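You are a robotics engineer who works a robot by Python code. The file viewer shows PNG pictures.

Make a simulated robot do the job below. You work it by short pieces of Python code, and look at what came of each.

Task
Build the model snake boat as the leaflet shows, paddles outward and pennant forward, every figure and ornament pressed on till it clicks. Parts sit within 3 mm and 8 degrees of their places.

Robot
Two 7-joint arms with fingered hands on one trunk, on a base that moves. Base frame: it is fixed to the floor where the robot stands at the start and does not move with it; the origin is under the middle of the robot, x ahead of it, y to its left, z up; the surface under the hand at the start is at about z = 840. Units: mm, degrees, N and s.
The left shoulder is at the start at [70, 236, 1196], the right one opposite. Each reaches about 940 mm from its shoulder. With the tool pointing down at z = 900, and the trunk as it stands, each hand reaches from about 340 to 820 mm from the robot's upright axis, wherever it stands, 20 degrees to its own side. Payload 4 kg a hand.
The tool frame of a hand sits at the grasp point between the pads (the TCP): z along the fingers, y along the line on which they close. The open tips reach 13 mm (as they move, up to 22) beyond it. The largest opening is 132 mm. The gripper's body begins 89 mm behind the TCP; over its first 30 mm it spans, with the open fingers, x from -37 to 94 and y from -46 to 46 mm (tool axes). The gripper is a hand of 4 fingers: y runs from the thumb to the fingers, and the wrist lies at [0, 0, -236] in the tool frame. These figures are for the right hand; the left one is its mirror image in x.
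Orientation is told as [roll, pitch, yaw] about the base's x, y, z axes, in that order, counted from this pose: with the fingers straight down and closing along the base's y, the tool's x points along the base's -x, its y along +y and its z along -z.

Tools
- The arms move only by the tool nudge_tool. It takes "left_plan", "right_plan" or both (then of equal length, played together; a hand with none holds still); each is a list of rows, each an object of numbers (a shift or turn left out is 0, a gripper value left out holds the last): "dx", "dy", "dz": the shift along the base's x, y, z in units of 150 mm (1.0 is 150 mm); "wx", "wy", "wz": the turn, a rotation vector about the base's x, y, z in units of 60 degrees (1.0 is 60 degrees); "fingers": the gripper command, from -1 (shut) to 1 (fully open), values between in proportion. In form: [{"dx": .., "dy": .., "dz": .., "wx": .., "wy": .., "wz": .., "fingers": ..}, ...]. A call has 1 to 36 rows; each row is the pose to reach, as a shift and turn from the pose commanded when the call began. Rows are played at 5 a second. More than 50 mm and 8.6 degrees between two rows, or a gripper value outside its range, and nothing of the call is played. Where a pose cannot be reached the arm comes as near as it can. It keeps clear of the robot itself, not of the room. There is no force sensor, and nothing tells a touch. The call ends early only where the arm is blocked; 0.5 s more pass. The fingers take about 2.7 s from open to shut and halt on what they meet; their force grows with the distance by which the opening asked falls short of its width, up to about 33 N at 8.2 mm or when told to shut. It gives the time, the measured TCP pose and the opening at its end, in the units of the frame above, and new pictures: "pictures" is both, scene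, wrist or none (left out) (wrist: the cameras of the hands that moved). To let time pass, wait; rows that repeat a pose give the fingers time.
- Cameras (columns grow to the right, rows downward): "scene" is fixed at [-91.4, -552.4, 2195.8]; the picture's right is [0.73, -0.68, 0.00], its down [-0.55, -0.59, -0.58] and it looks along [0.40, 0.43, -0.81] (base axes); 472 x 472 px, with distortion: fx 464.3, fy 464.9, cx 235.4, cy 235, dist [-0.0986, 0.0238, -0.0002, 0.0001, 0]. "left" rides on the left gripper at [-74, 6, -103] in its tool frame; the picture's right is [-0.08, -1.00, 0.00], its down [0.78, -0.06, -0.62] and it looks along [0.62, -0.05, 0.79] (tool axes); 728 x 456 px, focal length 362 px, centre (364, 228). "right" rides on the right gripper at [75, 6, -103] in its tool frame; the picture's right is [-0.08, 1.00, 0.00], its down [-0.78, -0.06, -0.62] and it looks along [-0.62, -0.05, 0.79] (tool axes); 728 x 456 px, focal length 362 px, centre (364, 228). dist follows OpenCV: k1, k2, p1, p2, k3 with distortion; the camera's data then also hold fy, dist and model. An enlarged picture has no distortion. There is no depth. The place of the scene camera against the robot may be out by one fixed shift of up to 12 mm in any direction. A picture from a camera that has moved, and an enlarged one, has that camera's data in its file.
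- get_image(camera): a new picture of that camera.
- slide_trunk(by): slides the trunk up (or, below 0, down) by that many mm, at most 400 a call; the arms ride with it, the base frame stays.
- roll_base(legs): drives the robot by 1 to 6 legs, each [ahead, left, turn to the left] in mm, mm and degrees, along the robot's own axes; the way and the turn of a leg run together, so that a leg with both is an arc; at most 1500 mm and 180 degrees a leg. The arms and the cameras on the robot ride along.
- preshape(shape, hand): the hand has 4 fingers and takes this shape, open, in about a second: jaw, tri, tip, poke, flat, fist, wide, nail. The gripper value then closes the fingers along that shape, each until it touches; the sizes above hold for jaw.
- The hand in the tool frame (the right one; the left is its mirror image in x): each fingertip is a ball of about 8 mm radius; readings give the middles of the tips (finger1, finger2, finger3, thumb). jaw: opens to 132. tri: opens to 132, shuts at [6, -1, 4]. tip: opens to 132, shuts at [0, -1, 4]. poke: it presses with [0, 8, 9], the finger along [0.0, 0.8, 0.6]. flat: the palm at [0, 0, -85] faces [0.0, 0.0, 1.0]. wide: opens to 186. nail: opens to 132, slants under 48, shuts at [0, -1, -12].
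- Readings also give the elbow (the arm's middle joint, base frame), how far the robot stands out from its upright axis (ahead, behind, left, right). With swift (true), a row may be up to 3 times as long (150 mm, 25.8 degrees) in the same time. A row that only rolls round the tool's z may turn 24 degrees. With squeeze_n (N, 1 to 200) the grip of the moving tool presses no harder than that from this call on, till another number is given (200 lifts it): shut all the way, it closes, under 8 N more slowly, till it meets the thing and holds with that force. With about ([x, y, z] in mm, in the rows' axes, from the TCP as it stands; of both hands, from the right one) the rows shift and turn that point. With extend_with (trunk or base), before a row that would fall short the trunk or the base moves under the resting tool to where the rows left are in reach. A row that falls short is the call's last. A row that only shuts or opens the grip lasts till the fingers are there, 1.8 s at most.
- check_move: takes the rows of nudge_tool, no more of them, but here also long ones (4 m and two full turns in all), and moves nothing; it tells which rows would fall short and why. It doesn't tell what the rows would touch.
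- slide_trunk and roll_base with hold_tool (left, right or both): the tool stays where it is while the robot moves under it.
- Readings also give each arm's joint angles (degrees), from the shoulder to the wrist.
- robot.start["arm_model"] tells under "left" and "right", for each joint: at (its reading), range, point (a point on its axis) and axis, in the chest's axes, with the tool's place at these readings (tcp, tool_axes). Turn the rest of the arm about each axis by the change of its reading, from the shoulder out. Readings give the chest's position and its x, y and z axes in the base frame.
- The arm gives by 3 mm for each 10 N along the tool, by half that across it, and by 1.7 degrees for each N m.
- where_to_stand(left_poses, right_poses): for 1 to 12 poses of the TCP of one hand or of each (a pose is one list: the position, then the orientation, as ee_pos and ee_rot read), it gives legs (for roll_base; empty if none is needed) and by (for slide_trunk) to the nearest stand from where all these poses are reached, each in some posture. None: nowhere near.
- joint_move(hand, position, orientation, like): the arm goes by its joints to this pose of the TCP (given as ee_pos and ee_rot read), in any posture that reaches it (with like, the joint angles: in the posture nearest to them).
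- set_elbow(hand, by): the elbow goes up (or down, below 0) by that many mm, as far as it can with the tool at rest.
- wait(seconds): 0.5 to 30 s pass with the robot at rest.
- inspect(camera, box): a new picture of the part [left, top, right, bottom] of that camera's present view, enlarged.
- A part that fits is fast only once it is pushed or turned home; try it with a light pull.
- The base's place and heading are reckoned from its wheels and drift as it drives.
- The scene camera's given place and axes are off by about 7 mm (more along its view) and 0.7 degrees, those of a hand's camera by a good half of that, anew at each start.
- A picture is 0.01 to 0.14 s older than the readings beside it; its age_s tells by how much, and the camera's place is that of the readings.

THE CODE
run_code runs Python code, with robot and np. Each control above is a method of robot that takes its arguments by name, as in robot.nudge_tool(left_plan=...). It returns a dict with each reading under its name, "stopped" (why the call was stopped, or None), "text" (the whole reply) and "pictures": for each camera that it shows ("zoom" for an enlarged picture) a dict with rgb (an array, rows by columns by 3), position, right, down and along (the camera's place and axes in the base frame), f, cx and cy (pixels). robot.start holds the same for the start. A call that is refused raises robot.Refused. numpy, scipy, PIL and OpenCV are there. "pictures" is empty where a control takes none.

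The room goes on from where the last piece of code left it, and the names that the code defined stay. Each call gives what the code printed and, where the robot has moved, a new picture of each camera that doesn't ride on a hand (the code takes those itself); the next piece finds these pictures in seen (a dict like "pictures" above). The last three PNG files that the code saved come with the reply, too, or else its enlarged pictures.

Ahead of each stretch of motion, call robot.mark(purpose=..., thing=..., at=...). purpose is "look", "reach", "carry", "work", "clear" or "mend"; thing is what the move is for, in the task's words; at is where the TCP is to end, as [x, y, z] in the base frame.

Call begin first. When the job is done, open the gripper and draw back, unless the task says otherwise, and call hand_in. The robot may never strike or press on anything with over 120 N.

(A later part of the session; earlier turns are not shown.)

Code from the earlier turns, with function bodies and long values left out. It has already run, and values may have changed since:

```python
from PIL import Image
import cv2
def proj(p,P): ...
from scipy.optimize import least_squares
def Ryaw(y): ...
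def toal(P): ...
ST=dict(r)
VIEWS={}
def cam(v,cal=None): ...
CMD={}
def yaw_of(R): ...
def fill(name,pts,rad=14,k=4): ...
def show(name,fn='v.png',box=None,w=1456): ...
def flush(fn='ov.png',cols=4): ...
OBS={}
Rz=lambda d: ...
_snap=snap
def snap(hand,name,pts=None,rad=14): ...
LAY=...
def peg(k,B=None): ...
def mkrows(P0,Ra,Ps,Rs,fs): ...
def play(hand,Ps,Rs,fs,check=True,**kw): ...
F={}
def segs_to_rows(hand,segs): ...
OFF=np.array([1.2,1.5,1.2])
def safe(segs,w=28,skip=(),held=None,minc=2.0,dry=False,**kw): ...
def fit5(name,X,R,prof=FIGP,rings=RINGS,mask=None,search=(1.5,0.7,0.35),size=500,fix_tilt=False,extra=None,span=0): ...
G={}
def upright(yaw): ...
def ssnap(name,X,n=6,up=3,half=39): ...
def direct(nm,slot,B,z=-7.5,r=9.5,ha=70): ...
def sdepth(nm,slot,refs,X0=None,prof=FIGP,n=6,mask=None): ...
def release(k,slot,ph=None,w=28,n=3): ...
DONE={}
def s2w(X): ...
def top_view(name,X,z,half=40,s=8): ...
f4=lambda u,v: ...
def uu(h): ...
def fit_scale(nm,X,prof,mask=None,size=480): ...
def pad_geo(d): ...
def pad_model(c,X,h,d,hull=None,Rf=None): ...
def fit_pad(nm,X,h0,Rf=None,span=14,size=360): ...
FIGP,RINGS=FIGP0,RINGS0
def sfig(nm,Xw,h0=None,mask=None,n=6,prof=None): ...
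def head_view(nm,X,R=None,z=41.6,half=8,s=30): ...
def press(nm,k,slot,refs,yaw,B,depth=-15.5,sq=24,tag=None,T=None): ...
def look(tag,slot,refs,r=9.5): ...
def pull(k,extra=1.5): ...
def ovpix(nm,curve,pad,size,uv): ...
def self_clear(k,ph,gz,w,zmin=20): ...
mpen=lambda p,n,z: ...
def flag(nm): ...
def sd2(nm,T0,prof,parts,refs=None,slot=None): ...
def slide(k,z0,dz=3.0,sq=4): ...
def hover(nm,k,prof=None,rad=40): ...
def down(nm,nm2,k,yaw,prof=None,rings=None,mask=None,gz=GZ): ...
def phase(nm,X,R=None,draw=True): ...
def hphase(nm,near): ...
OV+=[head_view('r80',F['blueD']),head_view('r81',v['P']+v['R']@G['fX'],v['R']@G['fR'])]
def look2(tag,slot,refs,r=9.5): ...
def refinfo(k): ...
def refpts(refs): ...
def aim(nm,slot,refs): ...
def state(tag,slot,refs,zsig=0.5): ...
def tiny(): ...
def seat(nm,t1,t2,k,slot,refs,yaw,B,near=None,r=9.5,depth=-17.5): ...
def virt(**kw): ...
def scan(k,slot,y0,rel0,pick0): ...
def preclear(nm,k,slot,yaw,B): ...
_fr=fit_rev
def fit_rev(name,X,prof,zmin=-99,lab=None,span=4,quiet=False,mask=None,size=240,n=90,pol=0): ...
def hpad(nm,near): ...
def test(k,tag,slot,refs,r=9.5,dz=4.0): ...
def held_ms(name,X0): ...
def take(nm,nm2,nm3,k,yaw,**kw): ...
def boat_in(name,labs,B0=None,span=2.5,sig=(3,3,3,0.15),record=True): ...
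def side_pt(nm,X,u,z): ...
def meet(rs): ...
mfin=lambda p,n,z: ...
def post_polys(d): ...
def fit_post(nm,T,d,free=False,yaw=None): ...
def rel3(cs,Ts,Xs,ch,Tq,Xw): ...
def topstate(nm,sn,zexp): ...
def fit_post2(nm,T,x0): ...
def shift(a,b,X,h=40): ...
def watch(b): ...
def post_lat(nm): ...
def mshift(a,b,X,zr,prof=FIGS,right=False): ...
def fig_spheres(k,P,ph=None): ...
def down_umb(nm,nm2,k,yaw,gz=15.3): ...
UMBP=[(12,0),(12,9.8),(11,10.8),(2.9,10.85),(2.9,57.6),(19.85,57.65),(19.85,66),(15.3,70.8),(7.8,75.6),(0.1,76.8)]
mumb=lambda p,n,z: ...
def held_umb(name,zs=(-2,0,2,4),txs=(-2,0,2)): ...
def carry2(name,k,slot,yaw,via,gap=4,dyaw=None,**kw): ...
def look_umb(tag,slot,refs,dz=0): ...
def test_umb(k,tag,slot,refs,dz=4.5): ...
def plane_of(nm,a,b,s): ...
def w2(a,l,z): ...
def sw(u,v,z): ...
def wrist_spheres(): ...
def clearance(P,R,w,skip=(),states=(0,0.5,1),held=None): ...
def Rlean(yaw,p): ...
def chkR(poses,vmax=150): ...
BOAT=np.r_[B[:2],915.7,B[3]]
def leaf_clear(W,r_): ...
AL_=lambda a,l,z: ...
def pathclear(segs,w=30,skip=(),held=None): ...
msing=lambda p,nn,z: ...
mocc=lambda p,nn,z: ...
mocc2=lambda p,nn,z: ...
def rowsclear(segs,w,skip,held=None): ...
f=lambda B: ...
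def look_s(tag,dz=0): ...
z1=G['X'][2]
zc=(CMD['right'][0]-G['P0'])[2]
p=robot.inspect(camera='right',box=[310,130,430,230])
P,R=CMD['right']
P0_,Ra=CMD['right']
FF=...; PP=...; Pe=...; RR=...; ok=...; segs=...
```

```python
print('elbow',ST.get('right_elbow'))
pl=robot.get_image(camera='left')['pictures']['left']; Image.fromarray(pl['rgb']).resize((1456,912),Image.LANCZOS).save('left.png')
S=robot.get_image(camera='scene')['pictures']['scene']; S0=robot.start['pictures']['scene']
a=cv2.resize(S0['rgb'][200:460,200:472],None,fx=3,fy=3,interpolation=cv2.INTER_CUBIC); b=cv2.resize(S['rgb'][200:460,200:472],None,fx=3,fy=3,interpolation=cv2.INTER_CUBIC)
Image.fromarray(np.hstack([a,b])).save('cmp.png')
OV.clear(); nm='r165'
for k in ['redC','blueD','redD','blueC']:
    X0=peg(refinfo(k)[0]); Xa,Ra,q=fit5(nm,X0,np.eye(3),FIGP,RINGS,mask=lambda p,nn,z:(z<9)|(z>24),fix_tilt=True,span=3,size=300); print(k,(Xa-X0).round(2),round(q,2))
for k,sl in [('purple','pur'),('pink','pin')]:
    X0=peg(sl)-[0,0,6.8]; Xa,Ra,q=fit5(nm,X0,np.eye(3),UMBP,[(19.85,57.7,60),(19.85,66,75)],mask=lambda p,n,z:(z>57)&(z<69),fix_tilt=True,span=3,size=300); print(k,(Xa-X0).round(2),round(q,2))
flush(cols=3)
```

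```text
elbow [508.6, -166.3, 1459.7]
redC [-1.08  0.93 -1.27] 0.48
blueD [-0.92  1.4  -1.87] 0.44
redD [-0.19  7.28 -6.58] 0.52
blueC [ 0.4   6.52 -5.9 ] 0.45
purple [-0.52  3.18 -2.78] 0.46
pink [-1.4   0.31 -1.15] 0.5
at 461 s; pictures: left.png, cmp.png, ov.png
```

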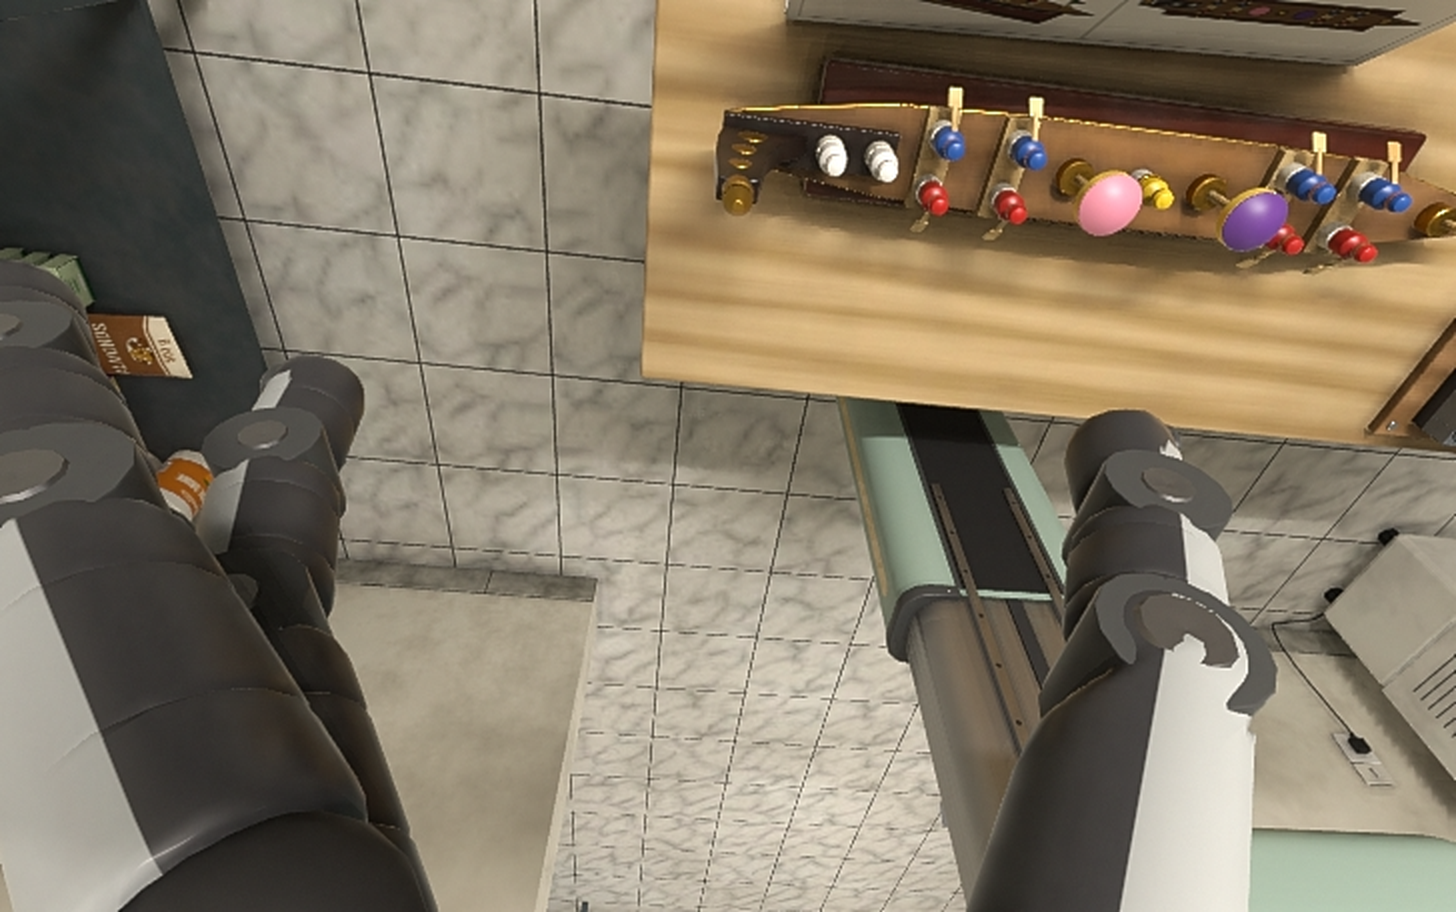

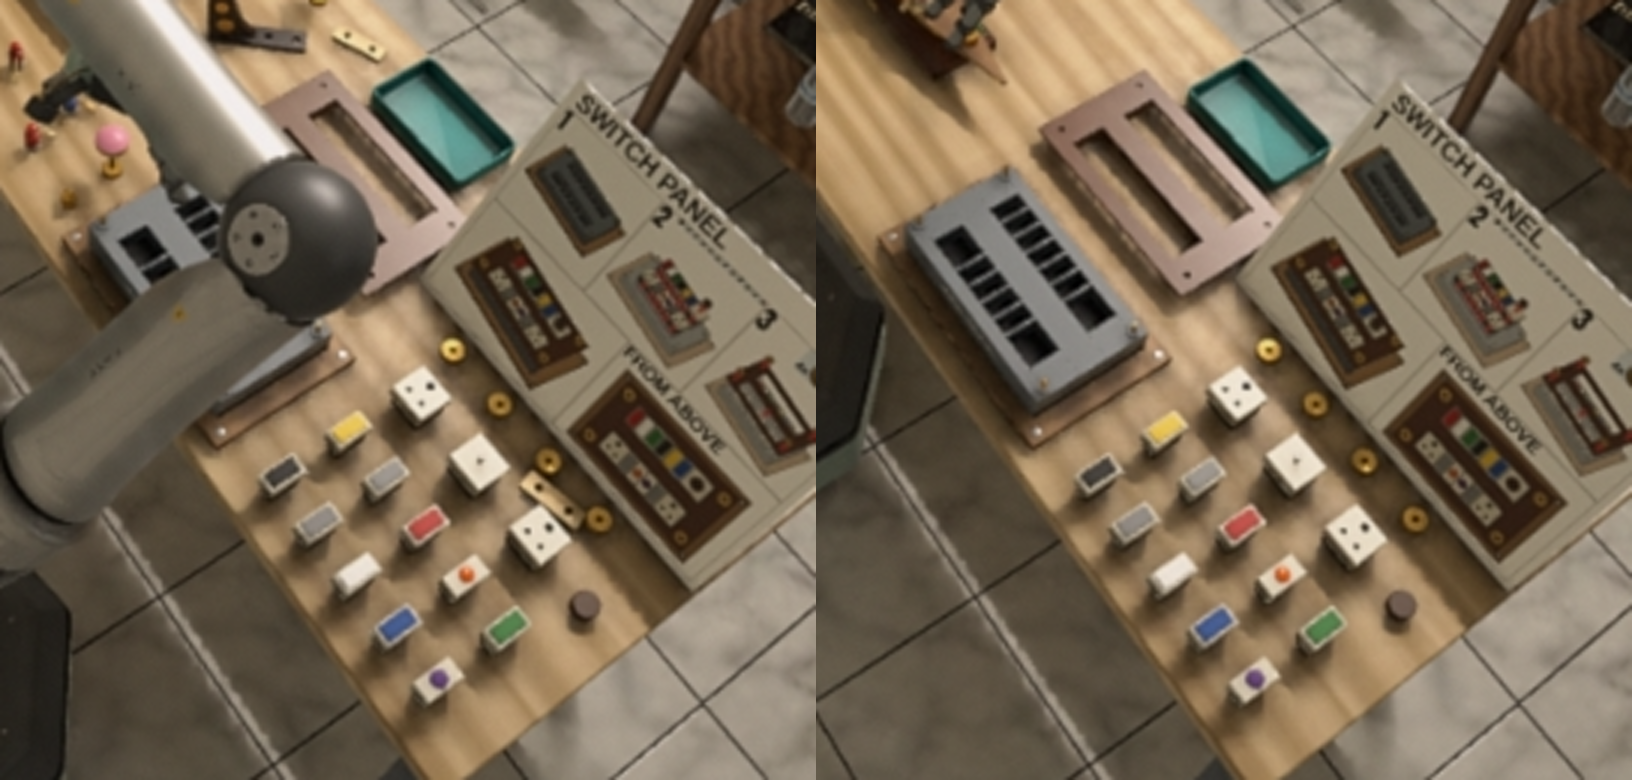

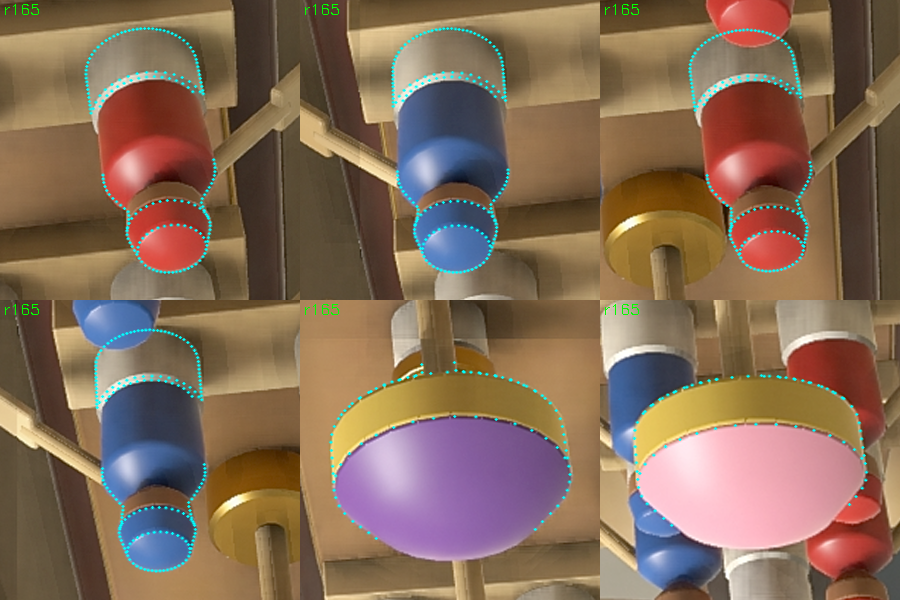

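```python
OV.clear(); _snap('left','l1'); fill('l1',[peg(DONE[k])+[0,0,15] for k in DONE],rad=45); c=cam('l1')
show('l1',box=[340,10,728,160],w=1552)
def allfit(nm,keys):
    c=cam(nm); ob={}; pr={}
    for k in keys:
        prof=UMBP if k in('pink','purple') else FIGP; pr[k]=prof
        X0=peg(np.array(LAY[DONE[k]],float)+[0,0,-6.8]); ob[k]=X0
    return ob,pr
keys=['whiteA','whiteB','redA','blueA','redB','blueB','pink','singer','purple','blueC','redD','blueD','redC']
ob,pr=allfit('l1',keys)
Xp=_fr('l1',ob['pink'],UMBP,zmin=57,span=12,size=200,n=200); d=Xp-ob['pink']; print('camera offset',d.round(1)); OV.clear()
res={}
for k in keys:
    X=_fr('l1',ob[k]+d,pr[k],zmin=57 if pr[k] is UMBP else 24,span=3.5,size=240,n=160,quiet=True); res[k]=X
loc={k:np.array(LAY[DONE[k]],float) for k in keys}
f=lambda x:np.concatenate([(x[:2]+(Rz(x[2])@(loc[k]*[x[3],x[3],1]))[:2]-res[k][:2]) for k in keys])
s=least_squares(f,[BOAT[0]+d[0],BOAT[1]+d[1],BOAT[3],1],loss='soft_l1'); print(s.x.round(3)); print({k:e.round(1).tolist() for k,e in zip(keys,f(s.x).reshape(-1,2))}); flush(cols=4)
for k in ['redC','blueD','redD','blueC']:
    X0=peg(refinfo(k)[0]); X=_fr('r165',X0,FIGP,zmin=24,span=3,quiet=True); print(k,(X-X0).round(2))
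OV.clear()
```

```text
l1 None [699.04 435.25 899.7 ] q 0.18
camera offset [-6.5  3.2  0. ]
[690.161 386.268 -10.263   0.996]
{'whiteA': [0.0, 0.0], 'whiteB': [0.0, 0.0], 'redA': [-0.0, -0.0], 'blueA': [-0.1, 0.0], 'redB': [0.0, -0.0], 'blueB': [-0.1, -0.1], 'pink': [0.0, -0.0], 'singer': [-0.1, -0.1], 'purple': [0.2, 0.1], 'blueC': [0.0, 0.0], 'redD': [-0.0, 0.1], 'blueD': [0.0, -0.2], 'redC': [-0.1, 0.0]}
redC [-1.16 -0.43  0.  ]
blueD [-1.42 -0.63  0.  ]
redD [-1.25 -1.55  0.  ]
blueC [-1.51 -1.15  0.  ]
at 461 s; pictures: v.png, ov.png
```

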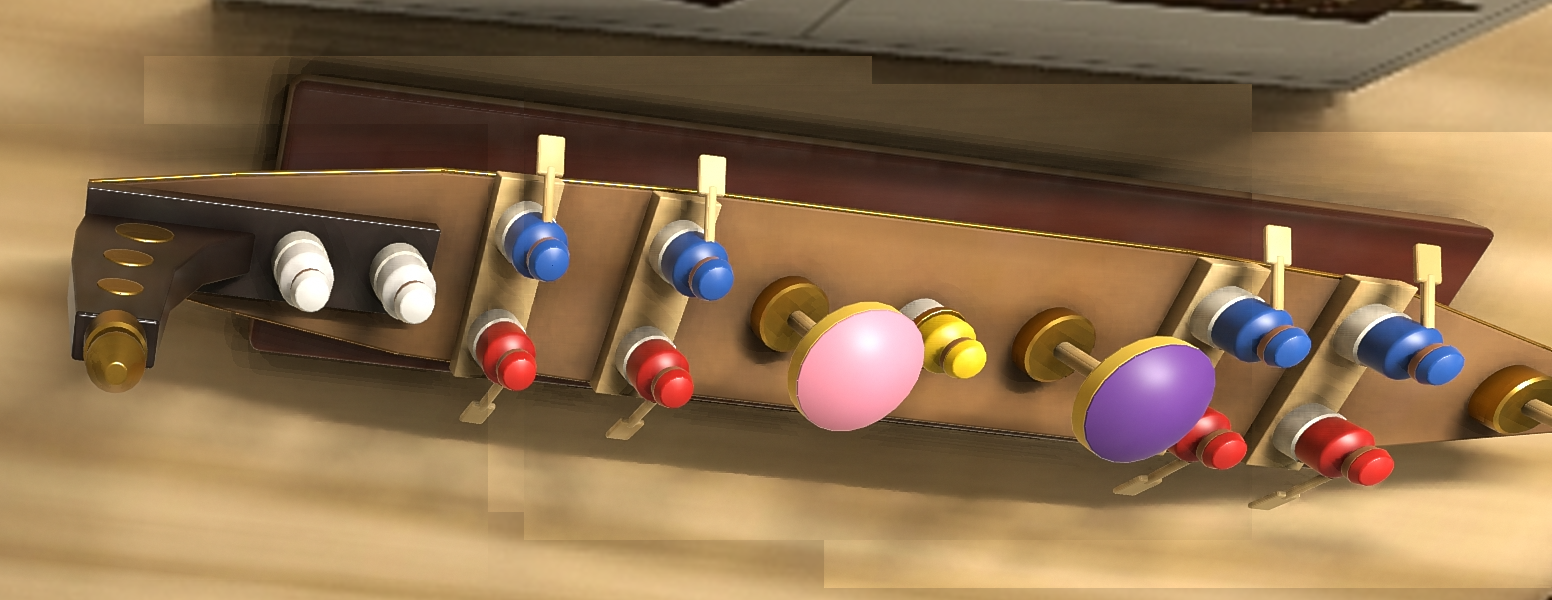

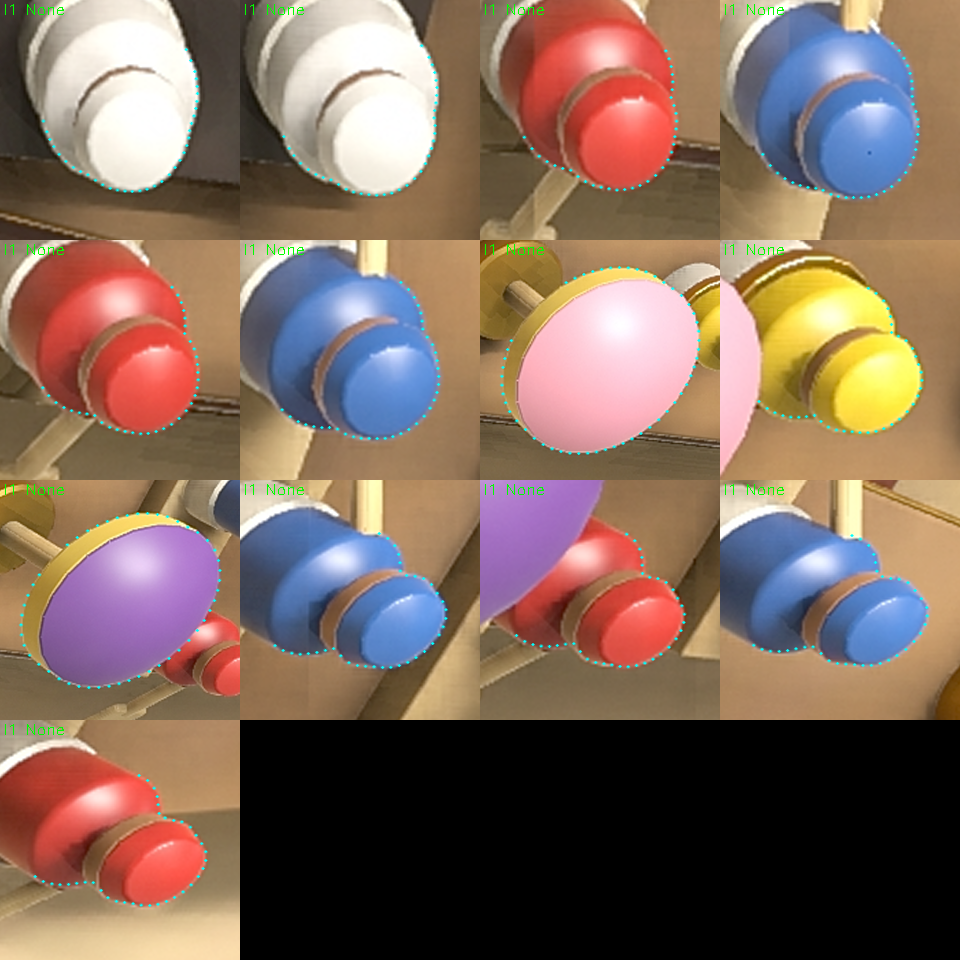

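```python
for k,v in VIEWS.items():
    if v.get('hand')=='right' and 'cmd' in v and 890<v['P'][2]<960 and v['P'][1]>470 and 680<v['P'][0]<770:
        print(k,v['P'].round(1),'cmd z %.1f'%v['cmd'][0][2],'meas-cmd z %.1f'%(v['P'][2]-v['cmd'][0][2]),'w',v['width'],'yaw %.0f'%yaw_of(v['R']))
```

```text
r33 [723.5 533.4 915.6] cmd z 917.5 meas-cmd z -1.9 w 18.8 yaw -10
r34a [723.7 533.2 903.2] cmd z 905.6 meas-cmd z -2.4 w 18.8 yaw -10
r34 [723.4 533.  903.5] cmd z 905.6 meas-cmd z -2.2 w 29.1 yaw -10
r37 [718.1 478.5 914.4] cmd z 916.2 meas-cmd z -1.8 w 17.7 yaw -10
r38a [717.1 478.7 902.8] cmd z 904.1 meas-cmd z -1.3 w 17.7 yaw -10
r38 [717.1 478.9 902.9] cmd z 904.1 meas-cmd z -1.2 w 29.4 yaw -10
r44 [747.6 655.1 951.7] cmd z 950.1 meas-cmd z 1.7 w 11.1 yaw 81
r45 [747.9 650.8 951.6] cmd z 952.6 meas-cmd z -0.9 w 16.6 yaw 80
r46 [735.5 588.6 946. ] cmd z 948.0 meas-cmd z -2.0 w 5.8 yaw 80
r50 [739.  606.9 938.9] cmd z 941.3 meas-cmd z -2.4 w 12.9 yaw 80
r51 [738.6 605.3 930.2] cmd z 932.3 meas-cmd z -2.1 w 12.9 yaw 80
r51b [738.6 605.3 930.2] cmd z 932.3 meas-cmd z -2.1 w 12.9 yaw 80
r52 [740.6 606.7 928.9] cmd z 926.0 meas-cmd z 3.0 w 13.4 yaw 80
r53 [740.2 605.8 927.1] cmd z 922.3 meas-cmd z 4.9 w 13.4 yaw 80
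r54 [740.2 605.8 927.1] cmd z 922.3 meas-cmd z 4.9 w 13.4 yaw 80
r55 [739.7 605.3 928.5] cmd z 931.8 meas-cmd z -3.3 w 13.5 yaw 80
r56 [739.9 605.4 932.7] cmd z 933.8 meas-cmd z -1.0 w 12.8 yaw 80
r57 [738.7 604.8 937.8] cmd z 939.3 meas-cmd z -1.4 w 12.8 yaw 80
r58 [740.4 606.2 926.4] cmd z 918.0 meas-cmd z 8.4 w 13.7 yaw 80
r59 [740.6 605.7 924.6] cmd z 913.5 meas-cmd z 11.1 w 15.7 yaw 80
r60 [740.3 606.5 927.4] cmd z 930.2 meas-cmd z -2.8 w 15.3 yaw 80
r61 [740.4 606.5 927.7] cmd z 931.2 meas-cmd z -3.5 w 14.6 yaw 80
r62 [740.6 606.7 930.5] cmd z 932.3 meas-cmd z -1.7 w 14.2 yaw 80
r63 [740.8 606.2 926.5] cmd z 921.5 meas-cmd z 5.0 w 14.5 yaw 80
r64 [740.3 606.5 928.2] cmd z 930.2 meas-cmd z -2.0 w 14.0 yaw 80
r68 [708.4 535.1 937.9] cmd z 940.7 meas-cmd z -2.8 w 11.7 yaw 172
r69 [708.9 535.  927. ] cmd z 922.2 meas-cmd z 4.9 w 12.3 yaw 172
r70 [709.4 534.9 928.9] cmd z 930.6 meas-cmd z -1.8 w 12.1 yaw 172
r100 [744.9 527.3 937.7] cmd z 940.3 meas-cmd z -2.5 w 12.8 yaw 170
r101 [745.  529.5 926.9] cmd z 920.3 meas-cmd z 6.6 w 13.7 yaw 170
r102 [744.8 528.7 929.4] cmd z 931.3 meas-cmd z -1.9 w 13.0 yaw 170
r103 [744.4 528.9 931.3] cmd z 933.4 meas-cmd z -2.1 w 12.5 yaw 170
r107 [732.6 571.  940.5] cmd z 941.5 meas-cmd z -1.0 w 13.1 yaw 80
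r108 [734.1 570.8 926.1] cmd z 920.1 meas-cmd z 6.0 w 13.8 yaw 80
r109 [735.1 570.9 929.9] cmd z 930.8 meas-cmd z -0.9 w 12.8 yaw 80
r110 [734.6 571.  930.4] cmd z 933.0 meas-cmd z -2.6 w 12.8 yaw 80
r114 [700.3 482.9 937.8] cmd z 938.9 meas-cmd z -1.0 w 15.7 yaw 144
r115 [701.9 482.4 925.7] cmd z 918.2 meas-cmd z 7.6 w 16.4 yaw 144
r116 [700.8 481.3 928.4] cmd z 930.8 meas-cmd z -2.4 w 15.3 yaw 145
r120 [735.6 475.5 939.3] cmd z 940.6 meas-cmd z -1.3 w 14.4 yaw -166
r121 [735.3 475.8 926.4] cmd z 919.1 meas-cmd z 7.3 w 14.3 yaw -165
r122 [735.4 475.9 929.5] cmd z 932.3 meas-cmd z -2.7 w 12.6 yaw -165
at 461 s; pictures: none, as the robot has not moved
```

```python
keys=['whiteA','whiteB','redA','blueA','redB','blueB','singer','blueC','blueD','redC']; out={k:[] for k in keys}
cl=robot.get_image(camera='left')['pictures']['left']
for rep_ in range(3):
    for k in keys:
        X0=res[k]; u=proj(cam('l1'),X0+[0,0,25])/4; x0=int(np.clip(u[0]-60+rep_,0,728-121)); y0=int(np.clip(u[1]-38+rep_,0,456-76))
        p=robot.inspect(camera='left',box=[x0,y0,x0+121,y0+76])['pictures']['zoom']
        VIEWS['lz']=dict(hand='scene',rgb=p['rgb'],Pc=cam('l1')['position'],Rc=np.stack([cam('l1')['right'],cam('l1')['down'],cam('l1')['along']],1),f=p['f'],cx=p['cx'],cy=p['cy'])
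        out[k].append(_fr('lz',X0,FIGP,zmin=30,span=1.0,size=240,n=260,quiet=True)); 
        if rep_: OV.pop()
r2={k:np.mean(out[k],0) for k in keys}
kk=[k for k in keys if k!='redA']
f=lambda x,ks:np.concatenate([(x[:2]+(Rz(x[2])@(loc[k]*[x[3],x[4],1]))[:2]-r2[k][:2]) for k in ks])
s=least_squares(f,[690,386,-10.2,1,1],args=(kk,),loss='soft_l1',f_scale=0.1); print(s.x.round(3))
print({k:e.round(2).tolist() for k,e in zip(keys,f(s.x,keys).reshape(-1,2))}); print({k:np.std(out[k],0)[:2].round(2).tolist() for k in keys}); OV.clear()
# play of an unlatched figure, from the stored pictures of the first helmsman
for nm in ['r51','r52','r53','r62','r63','r64','r69','r70']: print(nm,[ (kk_[1]) for kk_ in OBS if kk_[0]==nm])
```

```text
[690.363 386.505 -10.262   0.996   0.995]
{'whiteA': [0.04, 0.04], 'whiteB': [0.01, 0.01], 'redA': [0.04, -0.02], 'blueA': [-0.06, 0.01], 'redB': [0.07, -0.0], 'blueB': [-0.06, -0.05], 'singer': [-0.06, -0.05], 'blueC': [0.06, 0.06], 'blueD': [0.05, -0.08], 'redC': [-0.05, 0.08]}
{'whiteA': [0.01, 0.01], 'whiteB': [0.01, 0.01], 'redA': [0.0, 0.0], 'blueA': [0.01, 0.0], 'redB': [0.02, 0.0], 'blueB': [0.01, 0.0], 'singer': [0.01, 0.01], 'blueC': [0.0, 0.0], 'blueD': [0.0, 0.0], 'redC': [0.01, 0.01]}
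r51 []
r52 []
r53 []
r62 ['s2']
r63 ['s2']
r64 ['s2']
r69 ['b1f', 'b2f', 'b2n', 's2']
r70 ['b1f', 'b2f', 'b2n', 's2']
at 461 s; pictures: 1798_zoom.png, 1799_zoom.png, 1800_zoom.png
```

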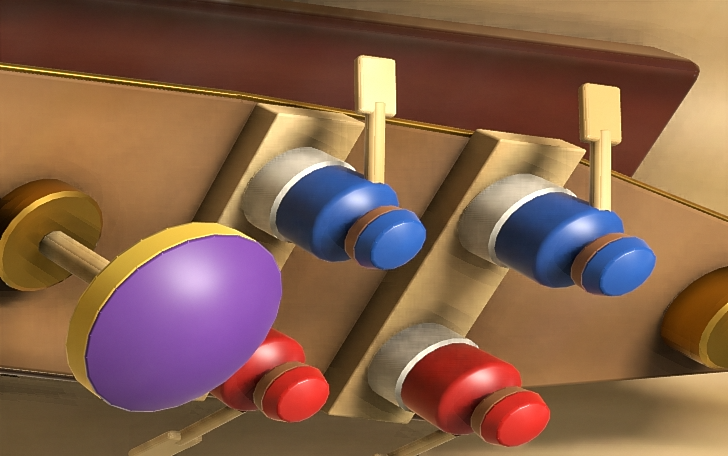

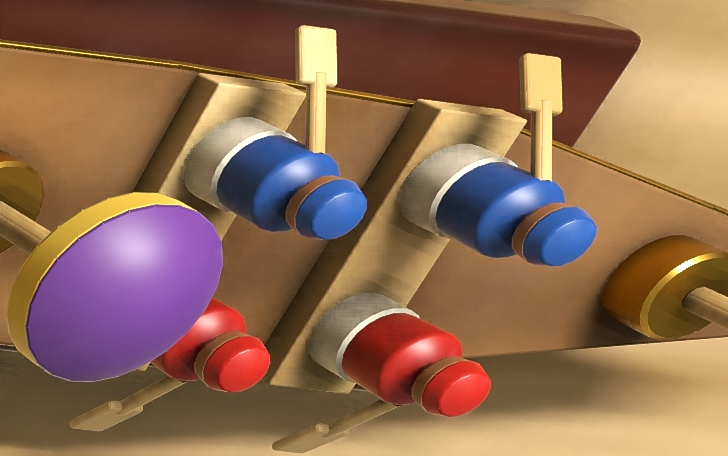

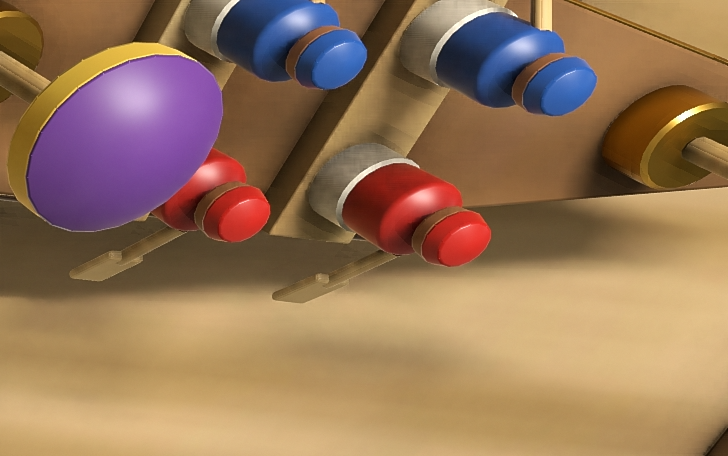

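Request:
hand_in()

```text
Handed in.
```

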